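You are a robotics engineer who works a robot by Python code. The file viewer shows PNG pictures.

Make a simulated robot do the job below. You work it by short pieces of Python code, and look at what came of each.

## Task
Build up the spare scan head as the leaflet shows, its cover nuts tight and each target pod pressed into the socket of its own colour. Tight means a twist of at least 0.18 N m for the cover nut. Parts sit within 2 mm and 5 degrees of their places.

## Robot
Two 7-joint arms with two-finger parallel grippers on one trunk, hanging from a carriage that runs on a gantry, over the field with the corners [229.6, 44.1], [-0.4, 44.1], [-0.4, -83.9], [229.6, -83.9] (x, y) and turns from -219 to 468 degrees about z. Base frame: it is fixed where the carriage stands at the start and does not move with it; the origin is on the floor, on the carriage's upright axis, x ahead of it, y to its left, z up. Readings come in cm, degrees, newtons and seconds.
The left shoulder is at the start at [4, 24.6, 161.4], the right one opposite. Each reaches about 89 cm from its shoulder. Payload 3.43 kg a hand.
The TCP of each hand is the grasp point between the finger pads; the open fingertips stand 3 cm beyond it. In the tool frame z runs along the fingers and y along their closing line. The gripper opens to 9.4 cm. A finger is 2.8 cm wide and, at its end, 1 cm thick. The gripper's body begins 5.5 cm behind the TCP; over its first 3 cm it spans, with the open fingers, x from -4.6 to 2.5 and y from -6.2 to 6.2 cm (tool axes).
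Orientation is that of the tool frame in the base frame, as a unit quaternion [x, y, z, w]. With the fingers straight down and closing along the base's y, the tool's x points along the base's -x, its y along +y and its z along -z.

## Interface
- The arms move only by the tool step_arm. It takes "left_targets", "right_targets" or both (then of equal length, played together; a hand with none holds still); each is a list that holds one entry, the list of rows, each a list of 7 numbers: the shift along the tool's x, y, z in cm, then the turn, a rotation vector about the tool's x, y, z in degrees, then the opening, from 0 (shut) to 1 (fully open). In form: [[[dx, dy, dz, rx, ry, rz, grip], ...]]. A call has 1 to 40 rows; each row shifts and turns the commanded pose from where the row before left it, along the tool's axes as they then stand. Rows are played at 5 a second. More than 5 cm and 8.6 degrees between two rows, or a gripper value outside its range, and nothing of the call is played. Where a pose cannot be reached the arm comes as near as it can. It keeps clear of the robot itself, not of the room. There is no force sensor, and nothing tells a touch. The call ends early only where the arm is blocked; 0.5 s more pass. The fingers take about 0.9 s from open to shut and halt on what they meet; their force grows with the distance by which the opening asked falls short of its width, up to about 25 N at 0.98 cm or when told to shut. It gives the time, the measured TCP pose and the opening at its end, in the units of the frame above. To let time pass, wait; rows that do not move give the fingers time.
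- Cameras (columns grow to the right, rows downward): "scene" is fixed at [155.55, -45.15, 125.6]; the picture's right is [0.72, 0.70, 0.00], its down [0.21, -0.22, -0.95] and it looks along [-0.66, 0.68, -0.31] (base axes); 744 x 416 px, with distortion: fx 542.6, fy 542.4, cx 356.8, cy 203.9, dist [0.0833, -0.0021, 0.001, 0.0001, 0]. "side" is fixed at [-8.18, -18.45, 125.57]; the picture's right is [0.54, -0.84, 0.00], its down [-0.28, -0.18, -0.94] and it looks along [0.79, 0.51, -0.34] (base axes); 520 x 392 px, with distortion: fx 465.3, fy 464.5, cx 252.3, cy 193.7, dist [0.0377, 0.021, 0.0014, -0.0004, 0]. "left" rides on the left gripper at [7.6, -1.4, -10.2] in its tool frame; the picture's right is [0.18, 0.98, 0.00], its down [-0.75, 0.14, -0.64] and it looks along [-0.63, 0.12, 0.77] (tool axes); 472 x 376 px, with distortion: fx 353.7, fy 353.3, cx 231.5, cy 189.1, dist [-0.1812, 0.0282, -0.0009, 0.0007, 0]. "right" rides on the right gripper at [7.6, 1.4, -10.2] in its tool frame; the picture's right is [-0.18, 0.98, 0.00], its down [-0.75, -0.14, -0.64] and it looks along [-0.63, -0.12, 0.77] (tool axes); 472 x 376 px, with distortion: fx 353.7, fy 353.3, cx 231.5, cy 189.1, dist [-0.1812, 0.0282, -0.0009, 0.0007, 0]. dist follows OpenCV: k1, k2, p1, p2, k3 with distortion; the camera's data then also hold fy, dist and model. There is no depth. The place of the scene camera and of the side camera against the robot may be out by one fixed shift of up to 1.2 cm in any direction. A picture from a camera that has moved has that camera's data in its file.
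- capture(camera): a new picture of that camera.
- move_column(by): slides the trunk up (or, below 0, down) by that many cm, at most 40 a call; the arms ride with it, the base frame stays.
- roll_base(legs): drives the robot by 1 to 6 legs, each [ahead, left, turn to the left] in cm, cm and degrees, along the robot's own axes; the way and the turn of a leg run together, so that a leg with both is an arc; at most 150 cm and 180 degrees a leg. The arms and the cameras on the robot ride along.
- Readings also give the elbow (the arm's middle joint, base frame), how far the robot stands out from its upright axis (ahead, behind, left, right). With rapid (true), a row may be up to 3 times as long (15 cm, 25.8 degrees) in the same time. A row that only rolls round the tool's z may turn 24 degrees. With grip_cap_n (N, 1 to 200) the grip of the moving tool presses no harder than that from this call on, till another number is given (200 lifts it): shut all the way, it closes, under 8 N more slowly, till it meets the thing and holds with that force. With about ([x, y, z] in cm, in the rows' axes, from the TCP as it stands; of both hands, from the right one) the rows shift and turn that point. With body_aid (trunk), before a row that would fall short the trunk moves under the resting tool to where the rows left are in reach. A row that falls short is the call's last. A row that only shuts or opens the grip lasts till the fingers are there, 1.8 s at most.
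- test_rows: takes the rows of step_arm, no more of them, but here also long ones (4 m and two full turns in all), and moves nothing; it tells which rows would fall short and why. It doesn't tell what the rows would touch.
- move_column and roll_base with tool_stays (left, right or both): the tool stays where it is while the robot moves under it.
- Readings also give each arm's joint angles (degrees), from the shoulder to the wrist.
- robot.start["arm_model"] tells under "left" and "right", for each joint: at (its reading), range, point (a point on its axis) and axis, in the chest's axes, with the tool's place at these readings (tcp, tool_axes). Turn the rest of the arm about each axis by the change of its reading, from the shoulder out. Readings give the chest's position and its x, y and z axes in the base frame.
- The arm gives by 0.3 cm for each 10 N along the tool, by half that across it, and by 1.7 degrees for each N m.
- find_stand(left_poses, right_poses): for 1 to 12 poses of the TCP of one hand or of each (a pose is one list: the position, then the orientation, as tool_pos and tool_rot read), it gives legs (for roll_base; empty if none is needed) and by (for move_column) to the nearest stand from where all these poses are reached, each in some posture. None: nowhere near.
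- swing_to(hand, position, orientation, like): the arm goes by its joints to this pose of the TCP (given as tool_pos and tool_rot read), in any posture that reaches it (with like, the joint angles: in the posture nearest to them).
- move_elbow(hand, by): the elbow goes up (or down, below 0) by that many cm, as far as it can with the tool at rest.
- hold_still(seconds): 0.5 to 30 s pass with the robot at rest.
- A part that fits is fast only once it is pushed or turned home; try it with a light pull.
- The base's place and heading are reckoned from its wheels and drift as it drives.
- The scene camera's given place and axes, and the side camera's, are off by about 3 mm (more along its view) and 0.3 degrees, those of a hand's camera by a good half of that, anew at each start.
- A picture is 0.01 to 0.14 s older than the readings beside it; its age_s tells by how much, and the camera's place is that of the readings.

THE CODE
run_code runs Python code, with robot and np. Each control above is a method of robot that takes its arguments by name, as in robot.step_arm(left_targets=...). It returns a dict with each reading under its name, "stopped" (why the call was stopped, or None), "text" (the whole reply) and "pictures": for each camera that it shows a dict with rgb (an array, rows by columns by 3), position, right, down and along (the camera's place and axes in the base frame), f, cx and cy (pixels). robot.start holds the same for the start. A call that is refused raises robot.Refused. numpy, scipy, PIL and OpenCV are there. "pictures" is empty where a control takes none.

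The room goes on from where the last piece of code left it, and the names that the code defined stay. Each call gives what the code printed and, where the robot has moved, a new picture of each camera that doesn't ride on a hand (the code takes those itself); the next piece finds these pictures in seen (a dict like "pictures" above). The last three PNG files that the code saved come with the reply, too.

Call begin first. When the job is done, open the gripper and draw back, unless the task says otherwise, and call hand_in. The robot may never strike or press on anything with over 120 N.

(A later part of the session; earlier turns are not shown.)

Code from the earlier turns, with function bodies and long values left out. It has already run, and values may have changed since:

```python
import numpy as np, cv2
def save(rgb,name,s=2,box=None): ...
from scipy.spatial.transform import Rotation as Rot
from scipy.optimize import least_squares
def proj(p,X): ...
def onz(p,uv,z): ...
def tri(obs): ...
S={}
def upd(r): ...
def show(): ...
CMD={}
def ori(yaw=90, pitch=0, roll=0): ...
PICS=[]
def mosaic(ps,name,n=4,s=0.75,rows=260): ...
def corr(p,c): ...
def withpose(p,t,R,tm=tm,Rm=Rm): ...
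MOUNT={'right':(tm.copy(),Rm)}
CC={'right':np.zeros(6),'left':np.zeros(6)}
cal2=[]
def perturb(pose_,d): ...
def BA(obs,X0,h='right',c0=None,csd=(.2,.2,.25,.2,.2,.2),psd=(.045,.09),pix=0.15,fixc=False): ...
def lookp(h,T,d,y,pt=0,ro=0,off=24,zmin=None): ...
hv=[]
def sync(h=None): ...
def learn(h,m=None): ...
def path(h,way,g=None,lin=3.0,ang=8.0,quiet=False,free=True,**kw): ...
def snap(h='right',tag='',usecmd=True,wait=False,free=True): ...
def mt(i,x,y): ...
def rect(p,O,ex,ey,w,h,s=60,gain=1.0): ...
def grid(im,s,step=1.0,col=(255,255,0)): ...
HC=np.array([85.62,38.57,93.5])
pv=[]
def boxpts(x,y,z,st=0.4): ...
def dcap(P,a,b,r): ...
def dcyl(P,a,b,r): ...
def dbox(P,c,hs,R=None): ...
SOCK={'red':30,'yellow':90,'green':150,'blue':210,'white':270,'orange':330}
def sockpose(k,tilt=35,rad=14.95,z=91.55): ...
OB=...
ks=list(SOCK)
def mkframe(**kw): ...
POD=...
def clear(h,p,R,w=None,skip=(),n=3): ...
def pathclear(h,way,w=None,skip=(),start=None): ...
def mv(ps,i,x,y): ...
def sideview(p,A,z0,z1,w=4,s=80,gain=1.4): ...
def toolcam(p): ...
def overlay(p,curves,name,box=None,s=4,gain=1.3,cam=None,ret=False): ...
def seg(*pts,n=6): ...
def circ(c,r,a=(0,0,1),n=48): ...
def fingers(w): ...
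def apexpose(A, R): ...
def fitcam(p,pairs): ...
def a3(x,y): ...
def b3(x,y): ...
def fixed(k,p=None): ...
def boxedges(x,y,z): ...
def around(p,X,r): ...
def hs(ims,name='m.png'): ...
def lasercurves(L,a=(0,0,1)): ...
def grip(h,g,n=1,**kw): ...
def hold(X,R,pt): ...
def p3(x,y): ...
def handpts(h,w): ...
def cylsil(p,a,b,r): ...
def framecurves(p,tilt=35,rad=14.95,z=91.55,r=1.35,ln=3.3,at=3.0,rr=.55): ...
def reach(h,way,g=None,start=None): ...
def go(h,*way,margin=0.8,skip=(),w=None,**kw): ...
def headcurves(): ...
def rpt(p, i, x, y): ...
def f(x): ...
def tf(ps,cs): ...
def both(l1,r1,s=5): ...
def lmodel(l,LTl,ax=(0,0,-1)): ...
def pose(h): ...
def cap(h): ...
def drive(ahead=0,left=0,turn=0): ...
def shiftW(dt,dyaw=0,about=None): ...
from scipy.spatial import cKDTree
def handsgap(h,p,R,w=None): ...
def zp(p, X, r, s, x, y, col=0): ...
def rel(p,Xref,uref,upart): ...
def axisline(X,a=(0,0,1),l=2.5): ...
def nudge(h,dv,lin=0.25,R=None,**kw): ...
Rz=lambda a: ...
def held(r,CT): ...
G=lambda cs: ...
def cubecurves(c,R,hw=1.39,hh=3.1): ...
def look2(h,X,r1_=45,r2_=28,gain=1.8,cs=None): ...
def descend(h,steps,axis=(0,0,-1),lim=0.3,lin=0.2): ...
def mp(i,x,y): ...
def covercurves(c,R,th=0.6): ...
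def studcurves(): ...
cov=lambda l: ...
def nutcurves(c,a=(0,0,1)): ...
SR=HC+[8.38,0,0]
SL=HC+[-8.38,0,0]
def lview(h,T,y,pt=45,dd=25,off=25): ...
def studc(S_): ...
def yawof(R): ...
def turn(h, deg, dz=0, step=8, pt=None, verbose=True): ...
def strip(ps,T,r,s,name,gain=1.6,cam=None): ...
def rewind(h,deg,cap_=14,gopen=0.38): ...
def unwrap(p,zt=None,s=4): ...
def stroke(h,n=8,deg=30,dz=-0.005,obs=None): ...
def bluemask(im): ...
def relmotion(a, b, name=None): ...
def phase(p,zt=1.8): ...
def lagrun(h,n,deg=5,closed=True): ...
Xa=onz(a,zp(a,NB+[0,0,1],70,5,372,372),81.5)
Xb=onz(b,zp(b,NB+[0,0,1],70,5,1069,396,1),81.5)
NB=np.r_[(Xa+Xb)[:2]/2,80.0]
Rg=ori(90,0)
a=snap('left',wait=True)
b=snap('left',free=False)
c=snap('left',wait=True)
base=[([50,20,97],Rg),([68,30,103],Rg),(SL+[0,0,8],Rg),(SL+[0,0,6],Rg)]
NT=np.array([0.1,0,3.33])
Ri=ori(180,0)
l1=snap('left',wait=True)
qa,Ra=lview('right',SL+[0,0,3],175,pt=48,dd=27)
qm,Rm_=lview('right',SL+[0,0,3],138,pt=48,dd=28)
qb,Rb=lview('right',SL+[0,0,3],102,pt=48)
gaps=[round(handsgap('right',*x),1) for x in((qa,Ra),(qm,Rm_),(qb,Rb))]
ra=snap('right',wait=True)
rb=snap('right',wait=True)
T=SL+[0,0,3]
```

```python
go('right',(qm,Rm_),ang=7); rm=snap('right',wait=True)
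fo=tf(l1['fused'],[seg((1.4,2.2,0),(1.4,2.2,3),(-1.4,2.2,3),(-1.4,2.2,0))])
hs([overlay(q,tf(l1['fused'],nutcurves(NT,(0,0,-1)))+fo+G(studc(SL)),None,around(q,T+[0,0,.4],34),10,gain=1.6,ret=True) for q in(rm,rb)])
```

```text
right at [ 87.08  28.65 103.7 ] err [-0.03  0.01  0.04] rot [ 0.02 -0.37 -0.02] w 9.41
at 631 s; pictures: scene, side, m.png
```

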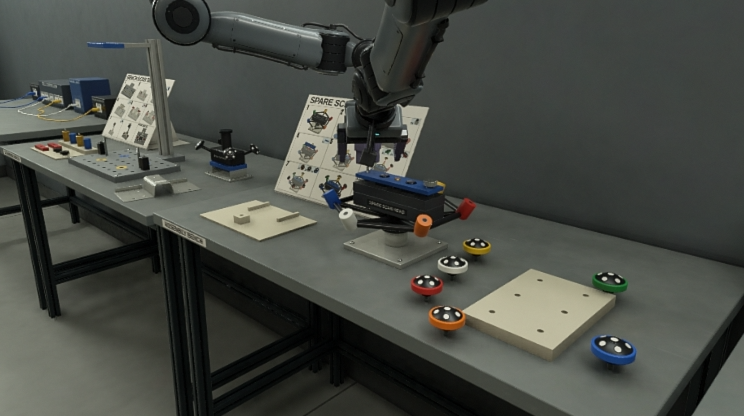

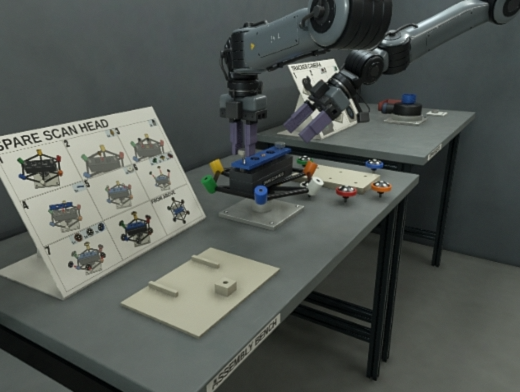

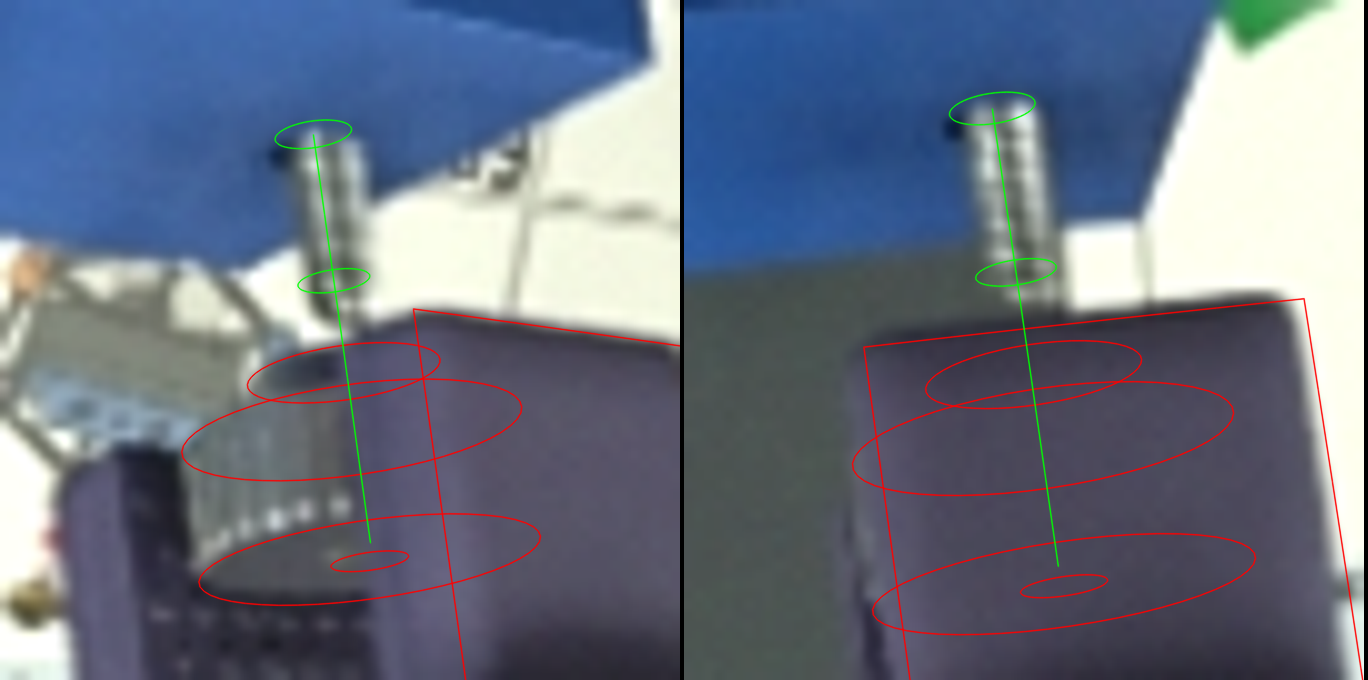

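```python
nudge('left',[-0.12,-0.03,-0.3]); ps=[snap('right',free=False)]
for i in range(7):
    ok=descend('left',[0.25 if i<3 else 0.15],lin=0.12,lim=0.2)
    if i%2==0 or not ok: ps.append(snap('right',free=False))
    if not ok: break
strip(ps,T,25,5.3,'m.png',cam=rm)
```

```text
left at [ 76.83  38.5  100.09] err [-0.18 -0.07  0.01] rot [-0.18 -0.11  0.01] w 2.47
  z [76.9  38.52 99.75] lag -0.08 lat [-0.11 -0.05  0.  ] w 2.47
  z [76.93 38.58 99.51] lag -0.07 lat [-0.08  0.01  0.  ] w 2.47
  z [76.92 38.62 99.43] lag 0.10 lat [-0.09  0.05  0.  ] w 2.47
  z [76.88 38.59 99.17] lag -0.01 lat [-0.13  0.02  0.  ] w 2.47
  z [76.85 38.6  99.06] lag 0.03 lat [-0.16  0.03  0.  ] w 2.44
  z [76.86 38.61 99.06] lag 0.18 lat [-0.15  0.04  0.  ] w 2.44
  z [76.86 38.6  99.06] lag 0.33 lat [-0.15  0.03  0.  ] w 2.44
at 637 s; pictures: scene, side, m.png
```

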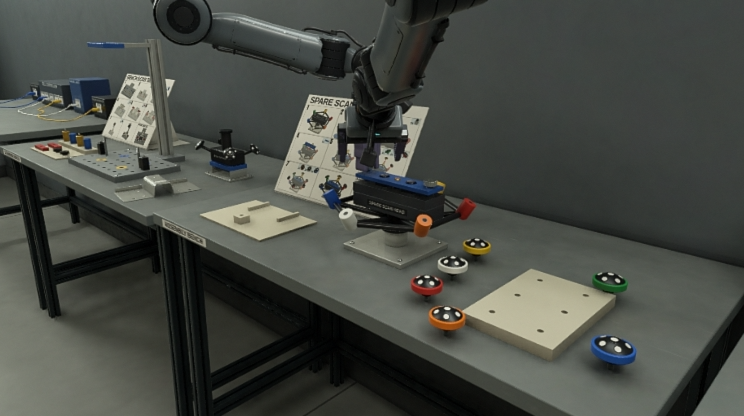

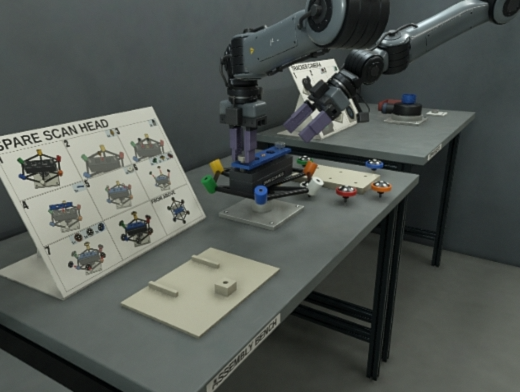

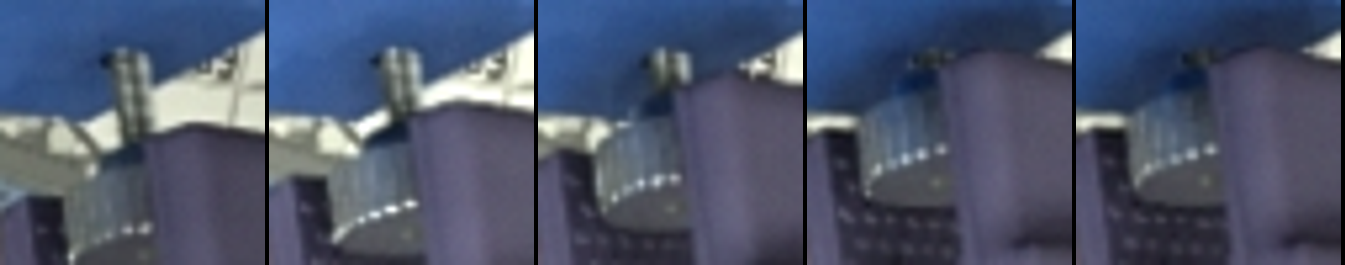

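```python
nudge('left',[0,0,0.12])
qo,Ro=lview('right',SL+[0,0,2],110,pt=54,dd=30,off=27)
print(qo,min(cKDTree(qo+Ro.apply(np.vstack(list(handpts('right',9.4).values())))).query(CMD['left'][0]+ori(y,0).apply(np.vstack(list(handpts('left',3.5).values()))))[0].min() for y in range(0,360,15)))
go('right',(qo,Ro),ang=7); RP=[]
for k in range(3):
    if k: rewind('left',240)
    turn('left',80,dz=-0.02); RP.append(snap('right',free=False))
    turn('left',80,dz=-0.025); turn('left',80,dz=-0.025)
RP.append(snap('right',free=False))
strip(RP,SL+[0,0,2.3],24,7,'m.png')
```

```text
left at [76.86 38.6  99.06] err [-0.15  0.03  0.21] rot [-0.06 -0.11  0.12] w 2.44
[ 81.94  22.43 100.53] 8.156580908363916
right at [ 81.81  22.63 100.57] err [-0.13  0.2   0.04] rot [-0.23  0.1   0.18] w 9.41
yaw 100 z 98.95 err [-0.02 -0.02  0.12] rot [0.25 0.05 0.14] w 2.44 j [-53.6, -71.8, 96.9]
yaw 20 z 98.93 err [-0.06  0.08  0.12] rot [ 0.03 -0.47 -0.07] w 2.44 j [-64.7, -51.4, 44.3]
yaw -60 z 98.91 err [-0.05  0.12  0.13] rot [-0.14 -0.16  0.16] w 2.43 j [-63.4, -33.8, -19.3]
left width 3.56 [-0.03  0.03  0.21]
yaw -180 z 98.85 err [-0.27  0.05  0.07] rot [ 0.05 -0.11  0.01] w 3.56 j [-19.4, -80.3, 137.1]
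left width 2.47 [-0.01 -0.05  0.1 ]
yaw 100 z 98.76 err [-0.07  0.11 -0.  ] rot [ 0.17 -0.04  0.31] w 2.46 j [-53.9, -70.6, 97.9]
yaw 20 z 98.82 err [-0.02  0.1   0.08] rot [ 0.15 -0.45 -0.18] w 2.46 j [-64.4, -50.3, 44.8]
yaw -60 z 98.72 err [-0.02  0.02  0.01] rot [ 0.05 -0.27  0.16] w 2.46 j [-62.9, -33.2, -18.6]
left width 3.56 [-0.09  0.    0.14]
yaw -180 z 98.92 err [-0.1   0.01  0.21] rot [0.17 0.   0.12] w 3.56 j [-21.0, -80.4, 139.2]
left width 2.47 [-0.07  0.19  0.25]
yaw 100 z 98.84 err [-0.12  0.12  0.15] rot [ 0.19 -0.2   0.23] w 2.46 j [-53.7, -71.0, 97.4]
yaw 20 z 98.82 err [-0.04  0.05  0.15] rot [-0.01 -0.25  0.15] w 2.46 j [-64.9, -51.1, 44.9]
yaw -60 z 98.83 err [ 0.06 -0.02  0.19] rot [ 0.11 -0.17  0.1 ] w 2.46 j [-62.9, -32.5, -17.8]
at 680 s; pictures: scene, side, m.png
```

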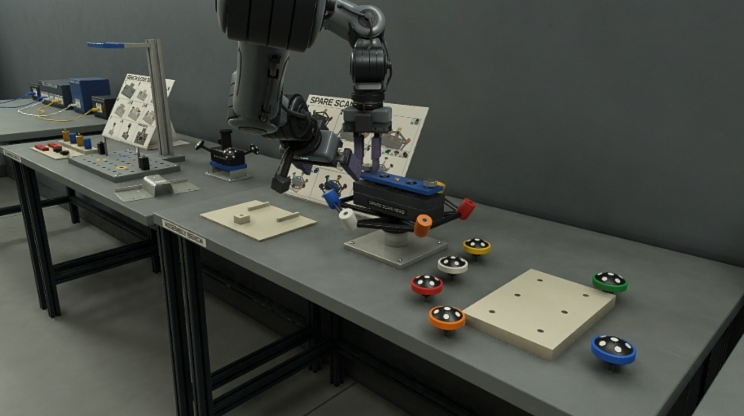

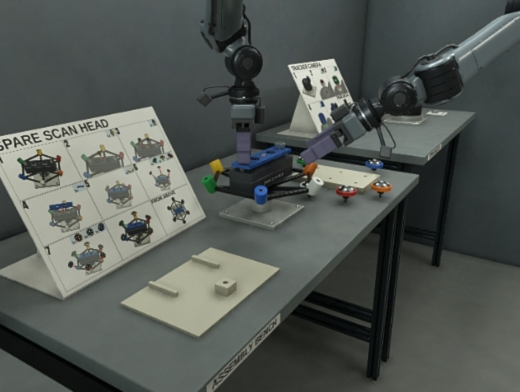

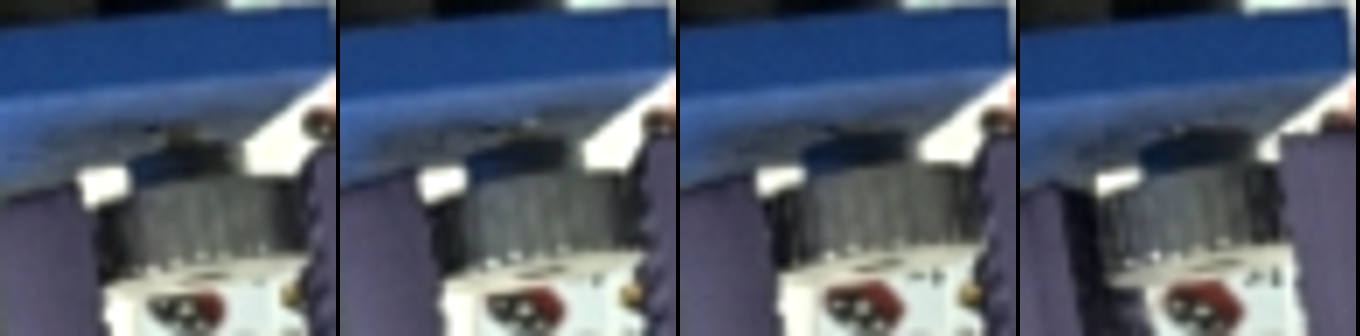

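```python
RP=[]
for k in range(3):
    rewind('left',240)
    turn('left',80,dz=-0.02); RP.append(snap('right',free=False))
    turn('left',80,dz=-0.02); turn('left',80,dz=-0.02)
rewind('left',240)
turn('left',60); run=lagrun('left',8); RP.append(snap('right',free=False))
strip(RP,SL+[0,0,2.3],24,7,'m.png')
U=np.vstack([np.pad(unwrap(q,1.8),((0,3),(0,0))) for q in PICS[-10:-1]]); save(np.dstack([U]*3),'m2.png',2)
```

```text
left width 3.55 [-0.07  0.11  0.31]
yaw -180 z 98.83 err [-0.09  0.04  0.19] rot [-0.18  0.    0.46] w 3.55 j [-19.8, -80.4, 138.1]
left width 2.42 [-0.03  0.12  0.16]
yaw 100 z 98.87 err [-0.05 -0.02  0.25] rot [-0.16  0.1   0.14] w 2.42 j [-54.7, -70.6, 98.5]
yaw 20 z 98.87 err [-0.13 -0.04  0.27] rot [0.29 0.04 0.04] w 2.42 j [-64.6, -50.8, 45.3]
yaw -60 z 98.83 err [0.04 0.18 0.25] rot [ 0.17 -0.07  0.  ] w 2.42 j [-63.1, -33.4, -18.6]
left width 3.55 [-0.12  0.1   0.39]
yaw -180 z 98.87 err [ 0.12 -0.03  0.29] rot [-0.29  0.12  0.23] w 3.55 j [-20.9, -80.7, 139.1]
left width 2.45 [0.07 0.13 0.37]
yaw 100 z 98.87 err [-0.08  0.07  0.31] rot [0.09 0.04 0.31] w 2.45 j [-55.3, -69.9, 99.8]
yaw 20 z 98.88 err [-0.09  0.07  0.34] rot [-0.01 -0.25  0.15] w 2.45 j [-64.9, -50.7, 45.2]
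yaw -60 z 98.80 err [0.05 0.07 0.28] rot [ 0.33 -0.03 -0.15] w 2.45 j [-62.5, -32.4, -18.0]
left width 3.57 [-0.06 -0.07  0.34]
yaw -180 z 98.92 err [0.07 0.04 0.4 ] rot [-0.18  0.12  0.35] w 3.57 j [-20.1, -80.7, 138.2]
left width 2.48 [0.06 0.01 0.39]
yaw 100 z 98.99 err [0.02 0.04 0.49] rot [-0.25  0.17  0.39] w 2.47 j [-54.8, -70.8, 98.6]
yaw 20 z 98.75 err [-0.06  0.17  0.27] rot [ 0.07 -0.    0.15] w 2.47 j [-64.9, -50.6, 45.6]
yaw -60 z 98.80 err [0.   0.   0.34] rot [-0.14 -0.16  0.1 ] w 2.47 j [-63.0, -31.8, -17.6]
left width 3.55 [0.04 0.01 0.37]
yaw -180 z 98.87 err [ 0.09 -0.03  0.41] rot [-0.18  0.    0.35] w 3.55 j [-20.8, -80.3, 139.1]
left width 2.47 [-0.03  0.09  0.46]
yaw 120 z 98.86 err [-0.1  -0.04  0.4 ] rot [ 0.13 -0.1   0.42] w 2.56 j [-49.5, -73.8, 111.0]
lag [0.33 0.37 0.12 0.56 0.6  0.17 0.22 0.03] mean [0.3  0.26]
slip [-5.  -4.5 -5.6 -3.5 -4.1 -4.9 -4.5 -5.4]
at 746 s; pictures: scene, side, m.png, m2.png
```

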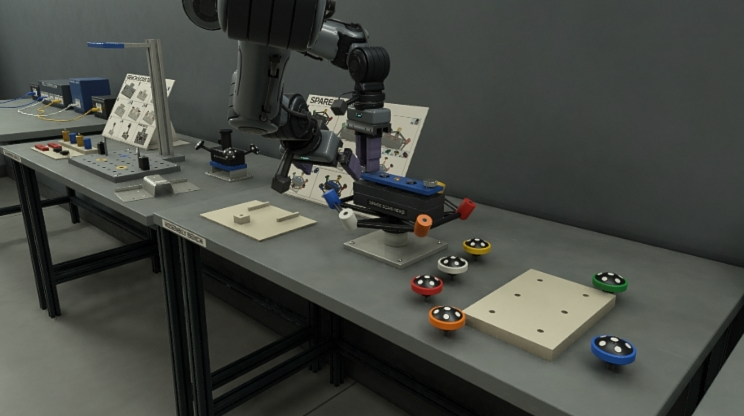

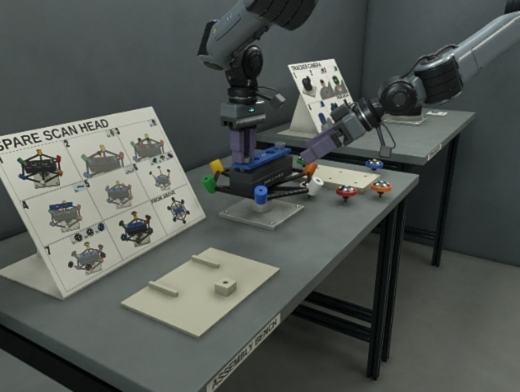

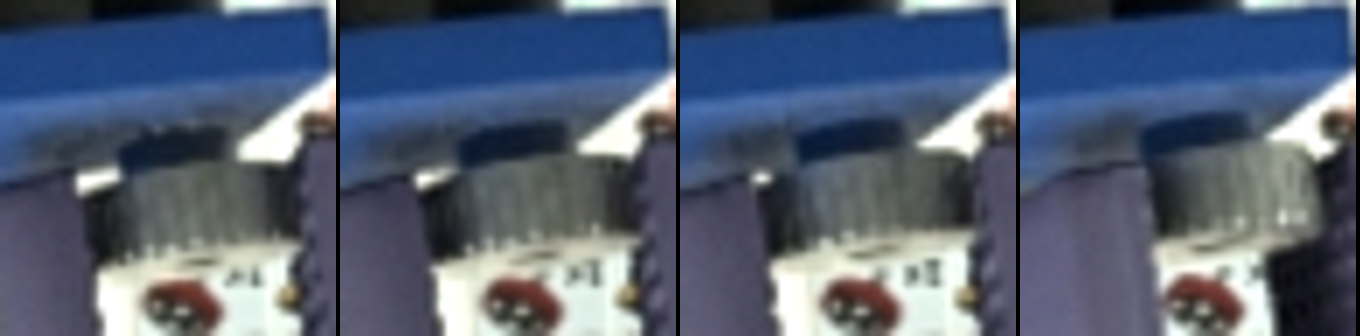

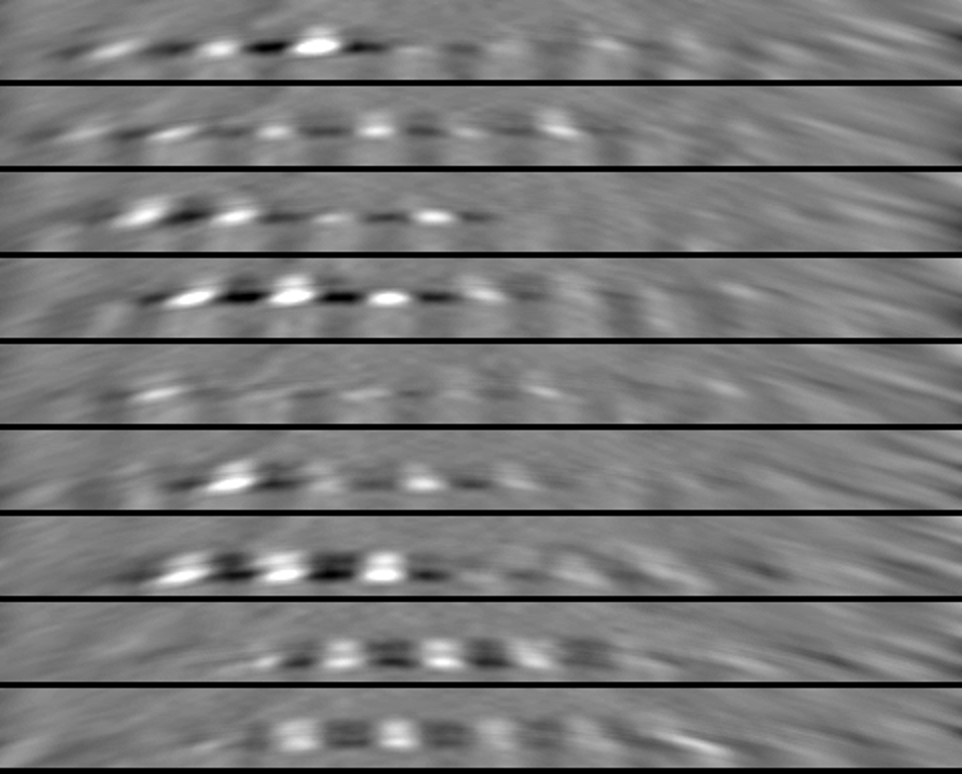

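```python
grip('left',0.38,2)
CMD['left']=(np.r_[CMD['left'][0][:2],98.86],CMD['left'][1])
nudge('left',[0,0,-0.33])
turn('left',-60); base0=lagrun('left',10)
turn('left',-90); grip('left',0.0,2,grip_cap_n=200)
turn('left',40); run1=lagrun('left',10)
```

```text
left width 3.6 [-0.03  0.07  0.42]
left at [77.13 38.64 98.53] err [-0.   -0.03  0.  ] rot [ 0.24  0.01 -0.13] w 3.6
yaw 140 z 98.51 err [-0.08  0.1  -0.02] rot [0.01 0.22 0.02] w 3.6 j [-40.5, -76.3, 120.4]
lag [ 0.44  0.46 -0.02  0.16  0.33 -0.04 -0.04 -0.02 -0.05  0.01] mean [0.12 0.07]
slip [-6.6 -5.3 -5.7 -6.3 -0.3 -9.  -4.2 -8.6  0.7 -5. ]
yaw -180 z 98.53 err [ 0.02 -0.01  0.  ] rot [-0.29 -0.11  0.46] w 3.6 j [-20.3, -79.8, 138.4]
left width 2.49 [ 0.04 -0.04  0.01]
yaw 140 z 98.54 err [ 0.03 -0.12  0.01] rot [-0.47 -0.09  0.49] w 2.46 j [-40.6, -76.6, 120.3]
lag [0.44 0.82 0.59 0.93 0.48 0.46 0.28 0.88 0.6  0.01] mean [0.55 0.56]
slip [-0.7 -0.1 -1.1 -0.1 -0.7 -0.3 -3.7 -4.1 -4.8 -5.6]
at 767 s; pictures: scene, side
```

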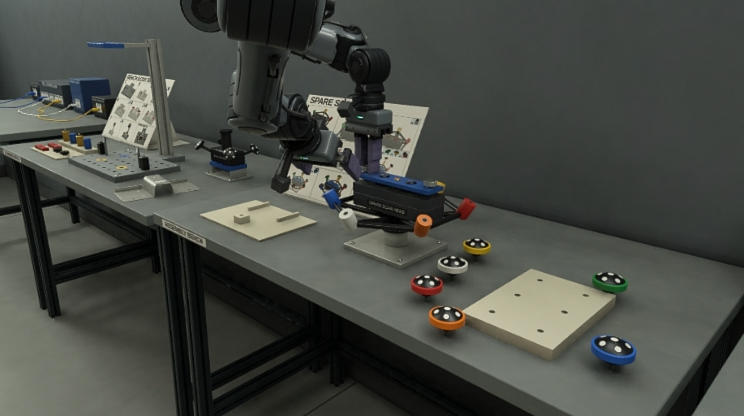

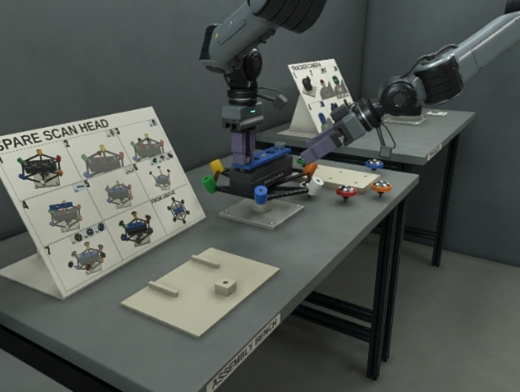

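```python
run2=lagrun('left',8)
grip('left',0.42,2); nudge('left',[0,0,5],lin=1.2)
OB['nutL']=('cyl',SL+[0,0,1.7],SL+[0,0,3.25],1.32)
go('left',([66,32,104],ori(45,5)),g=1.0)
a=snap('right',wait=True)
NT=np.array([0.0,0,3.35]); Ri=ori(220,0)
go('right',([90,25,105],ori(130,30)),(SR+[0,-2,10],ori(180,0)),(SR+[0,0,8.5],Ri),g=0.42); snap(wait=True)
go('right',(SR+[-0.08,0.03,5.05],Ri),lin=0.8,skip=('nutR','cover','studR','collR'),margin=0.3); b=snap(wait=True)
overlay(b,nutcurves(NT-[0,0,0.05],(0,0,-1)),'m.png',around(toolcam(b),NT-[0,0,1],60),5,cam=toolcam(b))
```

```text
lag [0.71 0.67 0.62 0.31 0.76 0.26 0.29 0.57] mean [0.53 0.51]
slip [-3.8 -5.  -1.7 -4.5 -4.5 -4.9 -5.2 -4.5]
left width 3.92 [-0.12  0.1   0.02]
left at [ 77.14  38.76 103.65] err [-0.04  0.12  0.12] rot [-0.08  0.06  0.16] w 3.92
left at [ 66.    32.07 103.94] err [ 0.    0.07 -0.06] rot [-0.3  -0.09  0.06] w 9.4
right at [ 94.01  38.55 101.99] err [ 0.01 -0.02 -0.01] rot [ 0.22  0.08 -0.01] w 4.03
right at [93.87 38.7  98.6 ] err [-0.05  0.1   0.05] rot [ 0.07  0.15 -0.01] w 4.03
at 783 s; pictures: scene, side, m.png
```

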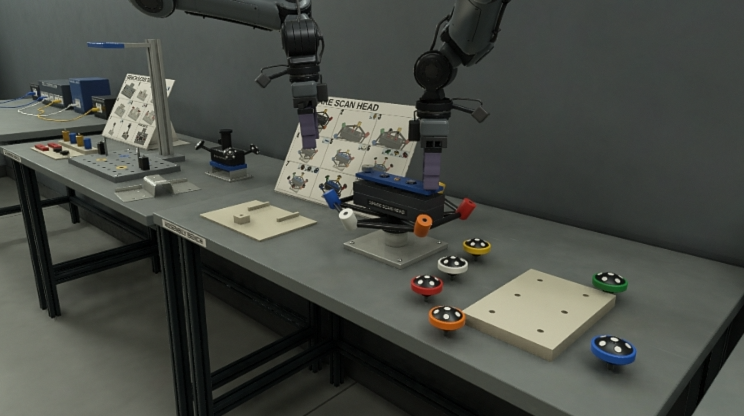

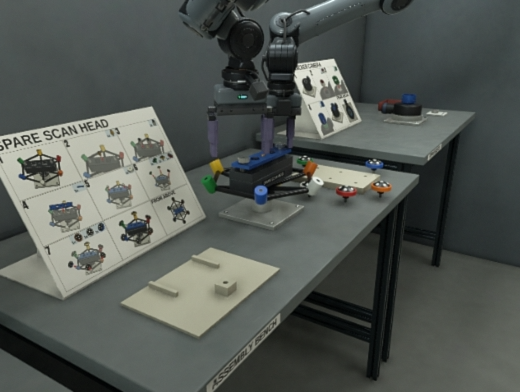

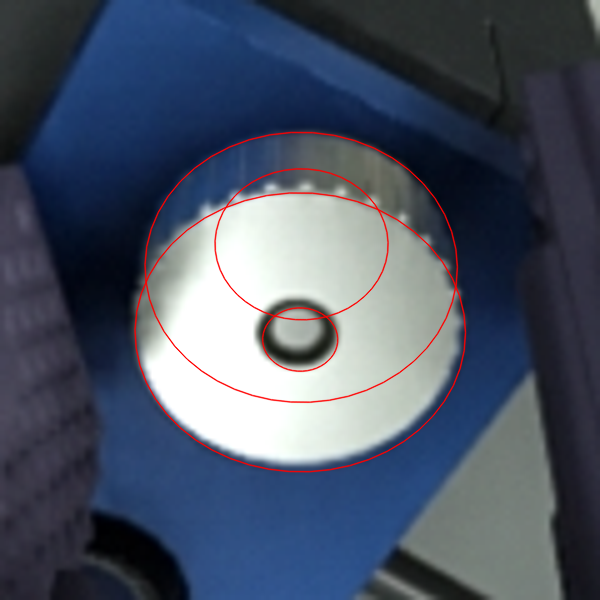

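```python
grip('right',0.0,2,grip_cap_n=200); run3=lagrun('right',8)
grip('right',0.42,2); nudge('right',[0,0,5],lin=1.2)
go('right',([100,34,105],ori(150,0)),g=1.0)
pods=[]
for T_,y,pt,dd in [((126,46.3,84),90,0,26),((126,46.3,84),130,10,24),((126,46.3,83),100,45,24)]:
    q,R=lookp('right',T_,dd,y,pt,0,24,zmin=90)
    try: go('right',(q,R),ang=7,margin=2); pods.append(snap(wait=True))
    except Exception as e: print(e)
mosaic(pods,'m.png',2,1.6)
```

```text
right width 2.49 [-0.04  0.08  0.03]
lag [0.28 0.74 0.54 0.73 0.52 0.44 0.39 0.35] mean [0.5  0.47]
slip [-4.2 -5.  -4.5 -4.2 -5.  -4.7 -4.6 -6. ]
right width 3.93 [-0.06  0.07 -0.01]
right at [ 93.8   38.47 103.66] err [-0.11 -0.14  0.09] rot [0.07 0.09 0.12] w 3.93
right at [ 99.88  33.88 105.11] err [-0.12 -0.12  0.11] rot [-0.05  0.25  0.34] w 9.34
right at [125.44  43.43  97.67] err [-0.01 -0.08  0.12] rot [-0.32  0.16  0.08] w 9.34
right at [128.24  43.    95.26] err [-0.03  0.02  0.06] rot [0.07 0.1  0.01] w 9.34
right at [127.19  36.67  90.03] err [-0.11 -0.01  0.03] rot [ 0.3   0.04 -0.08] w 9.34
at 799 s; pictures: scene, side, m.png
```

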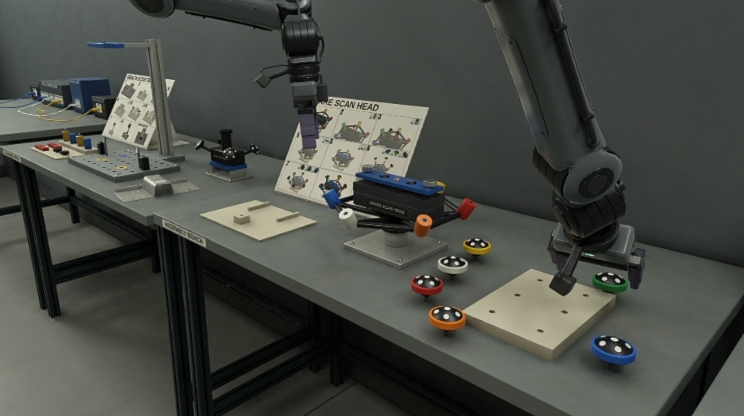

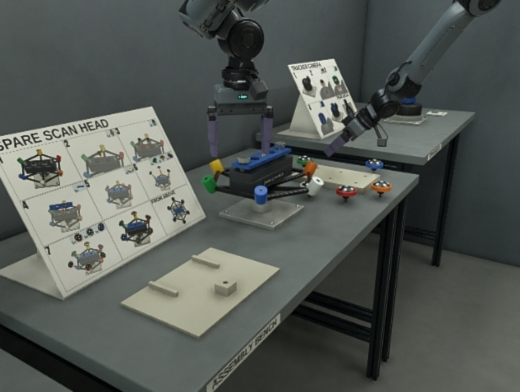

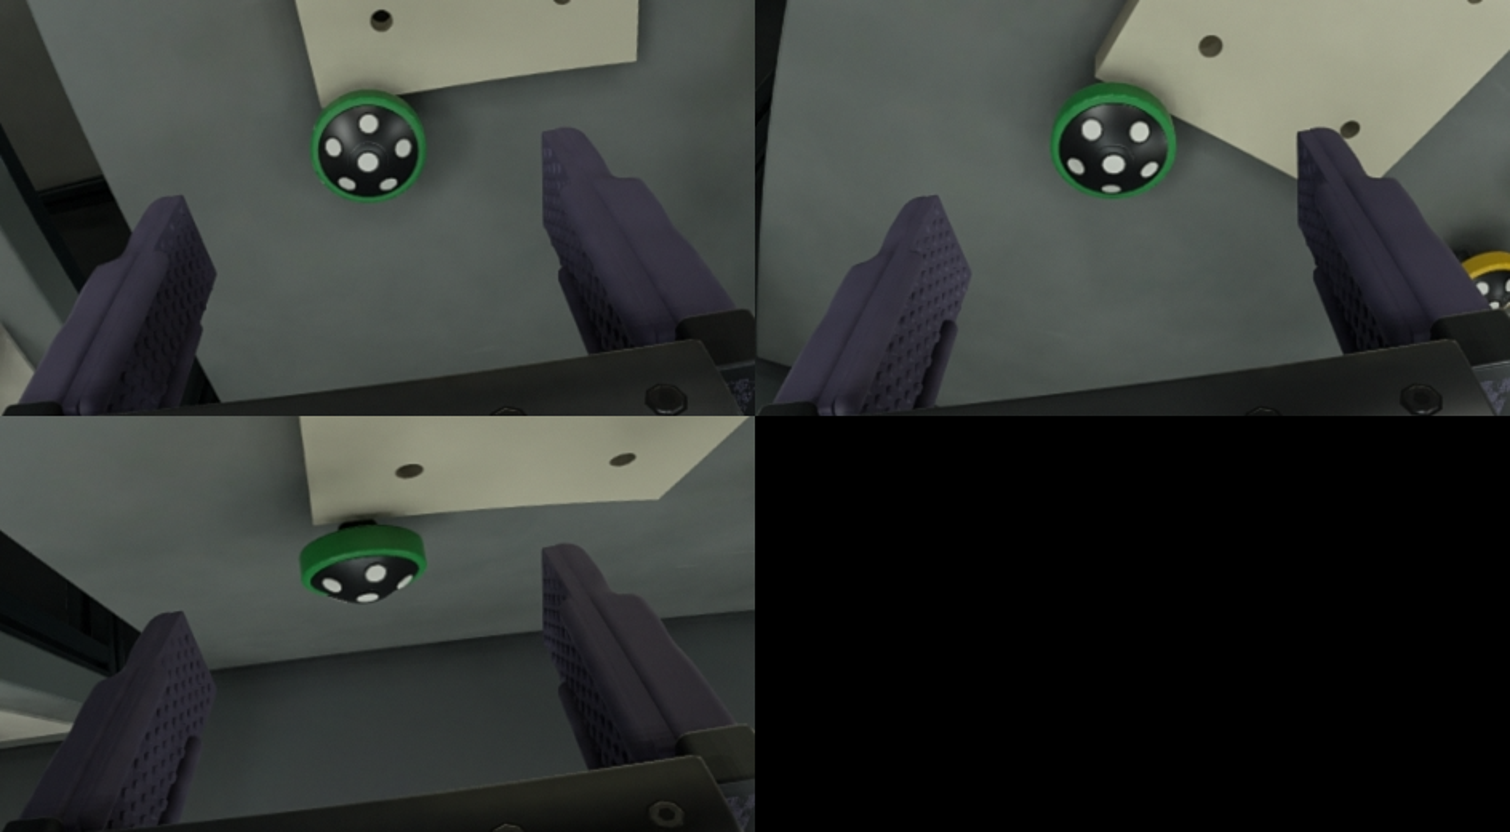

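```python
def dots(p,X,r=3.2):
    u=proj(p,X)[0]; rp=r*p['f']/np.linalg.norm(X-p['position'])
    f=p['rgb'].astype(float); g=f.min(2); yy,xx=np.mgrid[:g.shape[0],:g.shape[1]]
    roi=np.hypot(xx-u[0],yy-u[1])<rp
    th=0.6*np.percentile(g[roi],98)
    n,lab,st,cen=cv2.connectedComponentsWithStats(((g>th)&roi).astype(np.uint8))
    out=[]
    for i in range(1,n):
        if 8<st[i,4]<(0.55*rp/r)**2*np.pi and st[i,4]>0.55*st[i,2]*st[i,3]:
            ring=cv2.dilate((lab==i).astype(np.uint8),np.ones((7,7),np.uint8))>cv2.dilate((lab==i).astype(np.uint8),np.ones((3,3),np.uint8))
            if np.median(g[ring])>0.75*th: continue
            m=cv2.dilate((lab==i).astype(np.uint8),np.ones((3,3),np.uint8))>0
            w=np.clip((g-np.median(g[ring]))/(g[lab==i].max()-np.median(g[ring]))-0.2,0,0.6)*m
            out.append([(w*xx).sum()/w.sum(),(w*yy).sum()/w.sum()])
    return np.array(out)
GX=np.array([126,46.3,85.])
ds=[dots(p,GX) for p in pods]
def near(d,u): return d[np.argmin(np.linalg.norm(d-u,axis=1))]
ctr=tri([(p,near(d,mv(pods,i,*u)[1])) for i,(p,d,u) in enumerate(zip(pods,ds,[(368,161),(1113,164),(367,597)]))]); print(ctr)
for us in ([(368,124),(1140,131),(376,573)],[(333,147),(1091,130),(331,585)],[(403,148),(1149,169),(404,581)]):
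    t=tri([(p,near(d,mv(pods,i,*u)[1])) for i,(p,d,u) in enumerate(zip(pods,ds,us))]); print(t[0]-ctr[0],np.linalg.norm((t[0]-ctr[0])[:2]),t[1])
go('right',([130,22,95],ori(100,45)))
q,R=lookp('right',(133.7,26,82.5),22,100,58,0,25); print(q,clear('right',q,R)); go('right',(q,R)); pb=snap(wait=True)
BX=onz(pb,near(dots(pb,np.array([133.7,26,85])),proj(pb,[133.7,26,85.3])[0]),ctr[0][2]); print(BX)
save(sideview(pb,np.array([133.75,26.05,0]),79.5,86.5,7,130),'m.png',1)
```

```text
(array([126.14,  46.96,  84.61]), [[0.5, 0.6], [0.1, -1.0], [-0.0, 0.3]])
[-0.32 -1.6  -0.46] 1.6358554723557488 [[0.4, 0.6], [0.1, -1.0], [-0.0, 0.3]]
[ 1.43 -0.8  -0.45] 1.6382746836010504 [[0.5, 0.6], [0.0, -1.1], [-0.0, 0.4]]
[-1.28 -0.02 -0.86] 1.277847035319096 [[-4.3, 1.1], [-6.0, -4.7], [12.0, 1.4]]
right at [129.91  22.02  95.08] err [-0.09  0.02  0.08] rot [-0.02 -0.02  0.  ] w 9.34
[134.97  17.01  86.36] [(3.48, 'fing', 'table'), (4.73, 'fing', 'pod_blue'), (4.93, 'fing', 'rack')]
Traceback (most recent call last):
  File "code99", line 24, in <module>
    q,R=lookp('right',(133.7,26,82.5),22,100,58,0,25); print(q,clear('right',q,R)); go('right',(q,R)); pb=snap(wait=True)
                                                                                    ~~^^^^^^^^^^^^^^^
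  File "code35", line 17, in go
    if not ok: raise RuntimeError(t)
               ^^^^^^^^^^^^^^^^^^^^^
RuntimeError: right hand would fall short: row 1 (row 1: the arm is stretched; short by 0.5 cm and 1.0 degrees; the last pose is in reach with the trunk moved by -10.0 cm; with body_aid the robot looks for a place from which the rows are in reach)
at 801 s; pictures: scene, side
```

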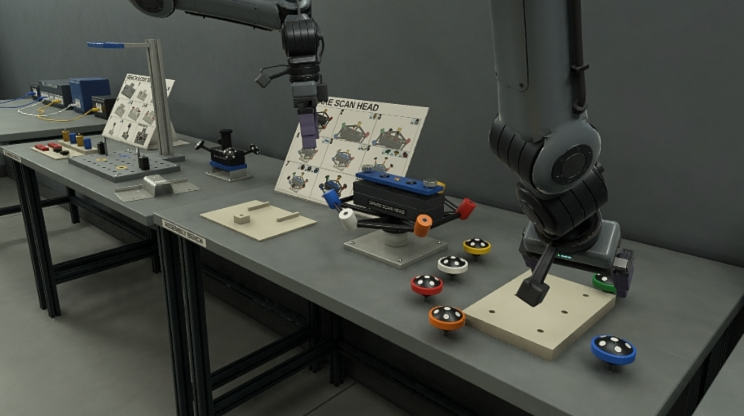

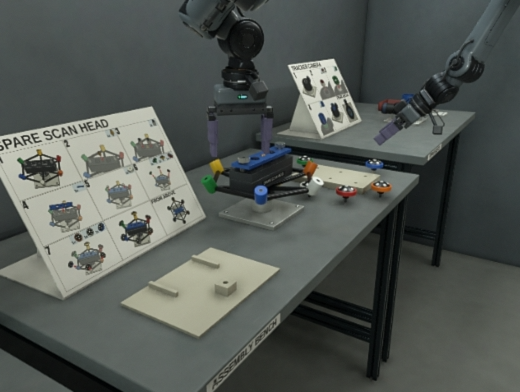

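```python
q,R=lookp('right',(133.7,26,82.5),22,105,52,0,25); print(q,clear('right',q,R)); go('right',(q,R)); pb=snap(wait=True)
q2,R2=lookp('right',(133.7,26,84),24,105,10,0,24); go('right',(q2,R2)); pb2=snap(wait=True)
BX=onz(pb2,near(dots(pb2,np.array([133.7,26,84.6])),proj(pb2,[133.7,26,84.6])[0]),84.6); print(BX)
save(sideview(pb,BX,79,86,7,130),'m.png',1)
```

```text
[135.63  17.59  87.28] [(4.23, 'fing', 'table'), (4.56, 'fing', 'pod_blue'), (5.59, 'fing', 'rack')]
right at [135.54  17.75  87.2 ] err [-0.09  0.16 -0.08] rot [ 0.17  0.1  -0.14] w 9.34
right at [134.26  21.98  95.34] err [-0.09 -0.05  0.14] rot [-0.25 -0.11 -0.17] w 9.34
[134.32  26.26  84.6 ]
at 805 s; pictures: scene, side, m.png
```

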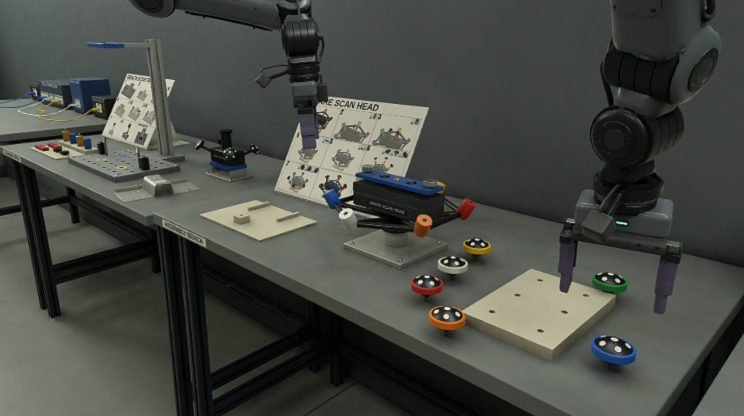

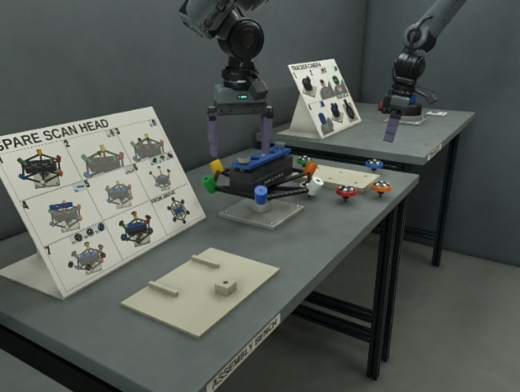

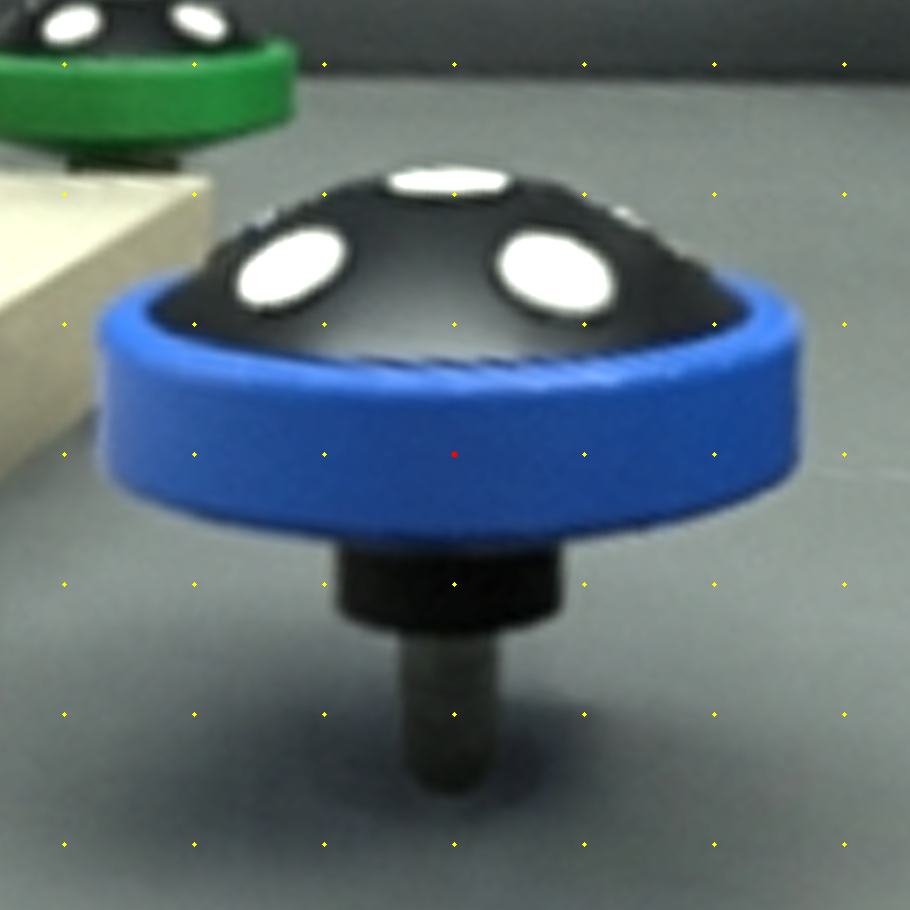

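```python
from scipy.ndimage import map_coordinates
def fingermask(p):
    tc=toolcam(p); m=np.zeros(p['rgb'].shape[:2],np.uint8); w=p.get('w',9.43)
    for sg in(1,-1):
        pts=boxpts((-1.6,1.6),(w/2-0.2,w/2+2.0),(-3.5,3.1),0.8)*[1,sg,1]
        cv2.fillConvexPoly(m,cv2.convexHull(np.round(proj(tc,pts)).astype(np.int32)),1)
    yy,xx=np.mgrid[:m.shape[0],:m.shape[1]]
    s=1 if p['h']=='right' else -1
    m[yy>238-s*(xx-232)*0.12]=1
    return cv2.dilate(m,np.ones((5,5),np.uint8))>0
def findedges(p,X,Tn,rng=3.0,ming=6):
    # X points, Tn neighbouring points along the curve; returns idx, uv of edge, normals
    uv=proj(p,X); t=proj(p,Tn)-uv; t/=np.linalg.norm(t,axis=1)[:,None]+1e-9; n=np.c_[-t[:,1],t[:,0]]
    if 'fm' not in p: p['fm']=fingermask(p)
    Hh,Ww=p['fm'].shape; z=(X-p['position'])@p['along']
    ok=(z>1)&(uv[:,0]>5)&(uv[:,0]<Ww-6)&(uv[:,1]>5)&(uv[:,1]<Hh-6)&(np.linalg.norm(np.cross(X-p['position'],p['along']),axis=1)<1.0*z)
    idx=np.where(ok)[0]; idx=idx[~p['fm'][uv[idx,1].astype(int),uv[idx,0].astype(int)]]
    if len(idx)==0: return idx,np.zeros((0,2)),np.zeros((0,2))
    s=np.arange(-rng-1,rng+1.01,0.25); Pp=uv[idx,None,:]+s[None,:,None]*n[idx,None,:]
    prof=np.stack([map_coordinates(p['rgb'][...,c].astype(float),[Pp[...,1],Pp[...,0]],order=1) for c in range(3)],-1)
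    g=np.linalg.norm(prof[:,4:]-prof[:,:-4],axis=2); s2=s[2:-2]
    k=np.argmax(g*np.exp(-(s2/(2*rng))**2),1); gm=g[np.arange(len(k)),k]
    w=np.clip(g-0.55*gm[:,None],0,None)*(np.abs(s2[None]-s2[k][:,None])<1.3); off=(w*s2).sum(1)/(w.sum(1)+1e-9)
    good=(gm>ming)&(np.abs(off)<rng)
    return idx[good],(uv[idx]+off[:,None]*n[idx])[good],n[idx][good]
def sockmodel(p,m,a,r,rh=0.4):
    e=np.cross(a,[0,0,1.]); e/=np.linalg.norm(e); f=np.cross(a,e)
    out=[];tn=[]
    v=p['position']-m; v=v-(v@a)*a; D=np.linalg.norm(v); v/=D; w=np.cross(a,v); c=r/D; s_=np.sqrt(max(1-c*c,0))
    for sg in(1,-1):
        for l in np.linspace(0.3,2.3,8):
            X=m-l*a+r*(c*v+sg*s_*w); out.append(X); tn.append(X-0.05*a)
    for th in np.linspace(0,2*np.pi,28,endpoint=False):
        d_=np.cos(th)*v+np.sin(th)*w; out.append(m+r*d_); tn.append(m+r*d_+0.05*np.cross(a,d_))
    return np.array(out),np.array(tn)
def sockparam(x,k):
    a=np.radians(SOCK[k]+x[3]); e=np.array([np.cos(a),np.sin(a),0]); t=np.radians(x[0])
    return np.r_[HC[:2]+x[5:7],x[2]]+x[1]*e, e*np.sin(t)+np.array([0,0,np.cos(t)])
fp=[p for p in hv+pv[:2]+PICS[0:1]]
x=np.r_[32,14.95,91.55,0,1.35,0,0,np.zeros(6*len(fp))]
def camsof(x): return [corr(withpose(p,*perturb(p['fused'],x[7+6*i:13+6*i]),*MOUNT['right']),CC['right']) for i,p in enumerate(fp)]
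for it in range(3):
    M=[]
    for i,q in enumerate(camsof(x)):
        for k in ks:
            m,a=sockparam(x,k)
            if (q['position']-m)@a<0.15*np.linalg.norm(q['position']-m): continue
            X,Tn=sockmodel(q,m,a,x[4]); idx,uv,n=findedges(q,X,Tn,3.0 if it==0 else 2.0,10)
            if len(idx)>8: M.append((i,k,idx,uv,n))
    def f(x):
        cs=camsof(x); out=[]
        for i,k,idx,uv,n in M:
            X,_=sockmodel(cs[i],*sockparam(x,k),x[4]); out.append(((proj(cs[i],X[idx])-uv)*n).sum(1)/0.3)
        return np.r_[np.concatenate(out),(x[7:].reshape(-1,6)/np.array([.05]*3+[.1]*3)).ravel()]
    s=least_squares(f,x,loss='cauchy',f_scale=1.5); x=s.x
    print(x[:7].round(3),len(M),np.median(np.abs(f(x)))*0.3,np.sqrt(np.diag(np.linalg.inv(s.jac.T@s.jac)))[:7].round(3))
SX=x[:7].copy(); SCAM=camsof(x)
for k in ks:
    MM=[m_ for m_ in M if m_[1]==k]; m0,a0=sockparam(SX,k)
    def g(y):
        a=Rot.from_rotvec(np.radians(y[3:])).apply(a0)
        return np.r_[np.concatenate([((proj(SCAM[i],sockmodel(SCAM[i],m0+y[:3],a,SX[4])[0][idx])-uv)*n).sum(1)/0.3 for i,_,idx,uv,n in MM]),y[3:]/10]
    s=least_squares(g,np.zeros(6),loss='cauchy',f_scale=1.5); print(k,len(MM),m0,a0,s.x)
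```

```text
[29.66 14.95 91.4   0.07  1.39  0.01  0.05] 24 0.16310379869785085 [0.12 0.03 0.05 0.05 0.   0.02 0.03]
[29.47 14.96 91.38  0.06  1.4   0.01  0.05] 24 0.15183244542391683 [0.11 0.03 0.05 0.04 0.   0.02 0.03]
[29.47 14.96 91.38  0.06  1.4   0.01  0.05] 24 0.15358617833768606 [0.11 0.03 0.05 0.04 0.   0.02 0.03]
red 3 [98.57 46.11 91.38] [0.43 0.25 0.87] [ 0.01  0.   -0.03  0.   -0.38  0.1 ]
yellow 4 [85.61 53.58 91.38] [-0.    0.49  0.87] [ 0.   -0.04  0.02  1.06  0.23 -0.12]
green 3 [72.66 46.09 91.38] [-0.43  0.25  0.87] [-0.03  0.03 -0.06  0.68 -0.3   0.42]
blue 5 [72.68 31.13 91.38] [-0.43 -0.25  0.87] [ 0.   -0.01  0.    0.59  0.1   0.31]
white 4 [85.64 23.66 91.38] [ 0.   -0.49  0.87] [ 0.   -0.    0.    0.1   0.06  0.04]
orange 5 [98.59 31.16 91.38] [ 0.43 -0.25  0.87] [ 0.    0.   -0.    0.39 -0.45 -0.32]
at 805 s; pictures: none, as the robot has not moved
```

```python
SX=np.array([30,14.96,91.41,0.05,1.40,0.01,0.03]); mkframe(tilt=30,rad=14.96,z=91.41)
POD['green']=ctr[0][:2]; POD['blue']=BX[:2]
for k,(p,u) in {'yellow':(PICS[1],(273,129.5)),'white':(PICS[1],(236,23)),'red':(cal2[7],(411,55))}.items():
    POD[k]=onz(p,near(dots(p,np.r_[POD[k],84.6]),u),84.6)[:2]
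print(POD)
def setpods():
    for k,v in POD.items(): OB['pod_'+k]=('cyl',(*v,80),(*v,84.6),2.72)
setpods()
go('right',([122,22,104],ori(100,10)))
go('left',([62,22,106],ori(50,15)))
drive(10,8.5)
r=upd(robot.move_column(by=-5)); sync(); show()
def headfix(ps,show_=True):
    # planar drift (dx,dy,dyaw) of the readings against the map, from the sockets' edges
    n=len(ps); x=np.zeros(3+6*n)
    def cams(x):
        out=[]
        for i,p in enumerate(ps):
            t,R=p['fused']; Rr=Rz(x[2]); t=HC+Rr.apply(t-HC)+[x[0],x[1],0]
            out.append(corr(withpose(p,*perturb((t,Rr*R),x[3+6*i:9+6*i]),*MOUNT[p['h']]),CC[p['h']]))
        return out
    for it,rng in enumerate((6,3,2)):
        M=[]
        for i,q in enumerate(cams(x)):
            for k in ks:
                if 'in_'+k in OB: continue
                m,a=sockparam(SX,k)
                if (q['position']-m)@a<0.15*np.linalg.norm(q['position']-m): continue
                X,Tn=sockmodel(q,m,a,SX[4]); idx,uv,nn=findedges(q,X,Tn,rng,10)
                if len(idx)>8: M.append((i,X[idx],uv,nn))
        def f(x):
            cs=cams(x)
            return np.r_[np.concatenate([((proj(cs[i],X)-uv)*nn).sum(1)/0.3 for i,X,uv,nn in M]),(x[3:].reshape(-1,6)/np.array([.05]*3+[.1]*3)).ravel(),x[:3]/1]
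        s=least_squares(f,x,loss='cauchy',f_scale=1.5*(3 if it==0 else 1)); x=s.x
    print('drift',x[:3].round(3),len(M),np.median(np.abs(f(x)))*0.3); return x[:3],cams(x)
rv=[]
for T_,dd,y,pt in [(HC+[4,2,0],30,150,0),(HC+[0,0,0],30,100,-5),(HC+[-4,4,0],28,150,0)]:
    q,R=lookp('right',T_,dd,y,pt,0,24,zmin=103)
    try: go('right',(q,R),ang=7); rv.append(snap(wait=True))
    except Exception as e: print(e)
dx,cs=headfix(rv)
mosaic(rv,'m.png',3,1)
```

```text
{'yellow': array([101.65,  44.78]), 'white': array([103.39,  33.99]), 'green': array([126.14,  46.96]), 'blue': array([134.32,  26.26]), 'red': array([105.09,  23.98]), 'orange': array([114. ,  17.4])}
right at [121.92  21.94 103.91] err [-0.08 -0.06 -0.09] rot [-0.21 -0.23 -0.08] w 9.34
left at [ 62.1   22.12 106.19] err [0.1  0.12 0.19] rot [-0.29  0.04 -0.04] w 9.4
base [71.97, 6.22, 90.2] None
left [ 53.8   32.05 101.17] z [ 0.17  0.19 -0.97] y [-0.76  0.65 -0.  ] w 9.4 q [4.4, 52.7, -54.2, 120.3, -43.4, -52.4, 69.0] elb [22.06, 13.85, 132.23]
right [113.48  31.87  98.93] z [-0.03  0.17 -0.99] y [-0.99 -0.17  0.  ] w 9.34 q [-10.3, 75.9, -41.5, 110.0, -31.9, -29.0, 86.1] elb [128.93, 10.3, 144.38]
base [71.97, 6.22, 90.2] chest [72.02, 6.17, 154.45] t 812.0
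right at [ 93.17  37.61 110.85] err [ 0.17 -0.03  0.14] rot [ 0.16 -0.28 -0.27] w 9.34
right at [ 85.15  35.55 111.13] err [-0.14 -0.04  0.11] rot [ 0.19  0.05 -0.01] w 9.34
right at [ 84.31  40.17 108.77] err [-0.08 -0.   -0.11] rot [-0.08  0.14  0.2 ] w 9.34
drift [0.09 0.01 0.02] 10 0.172119065671598
at 821 s; pictures: scene, side, m.png
```

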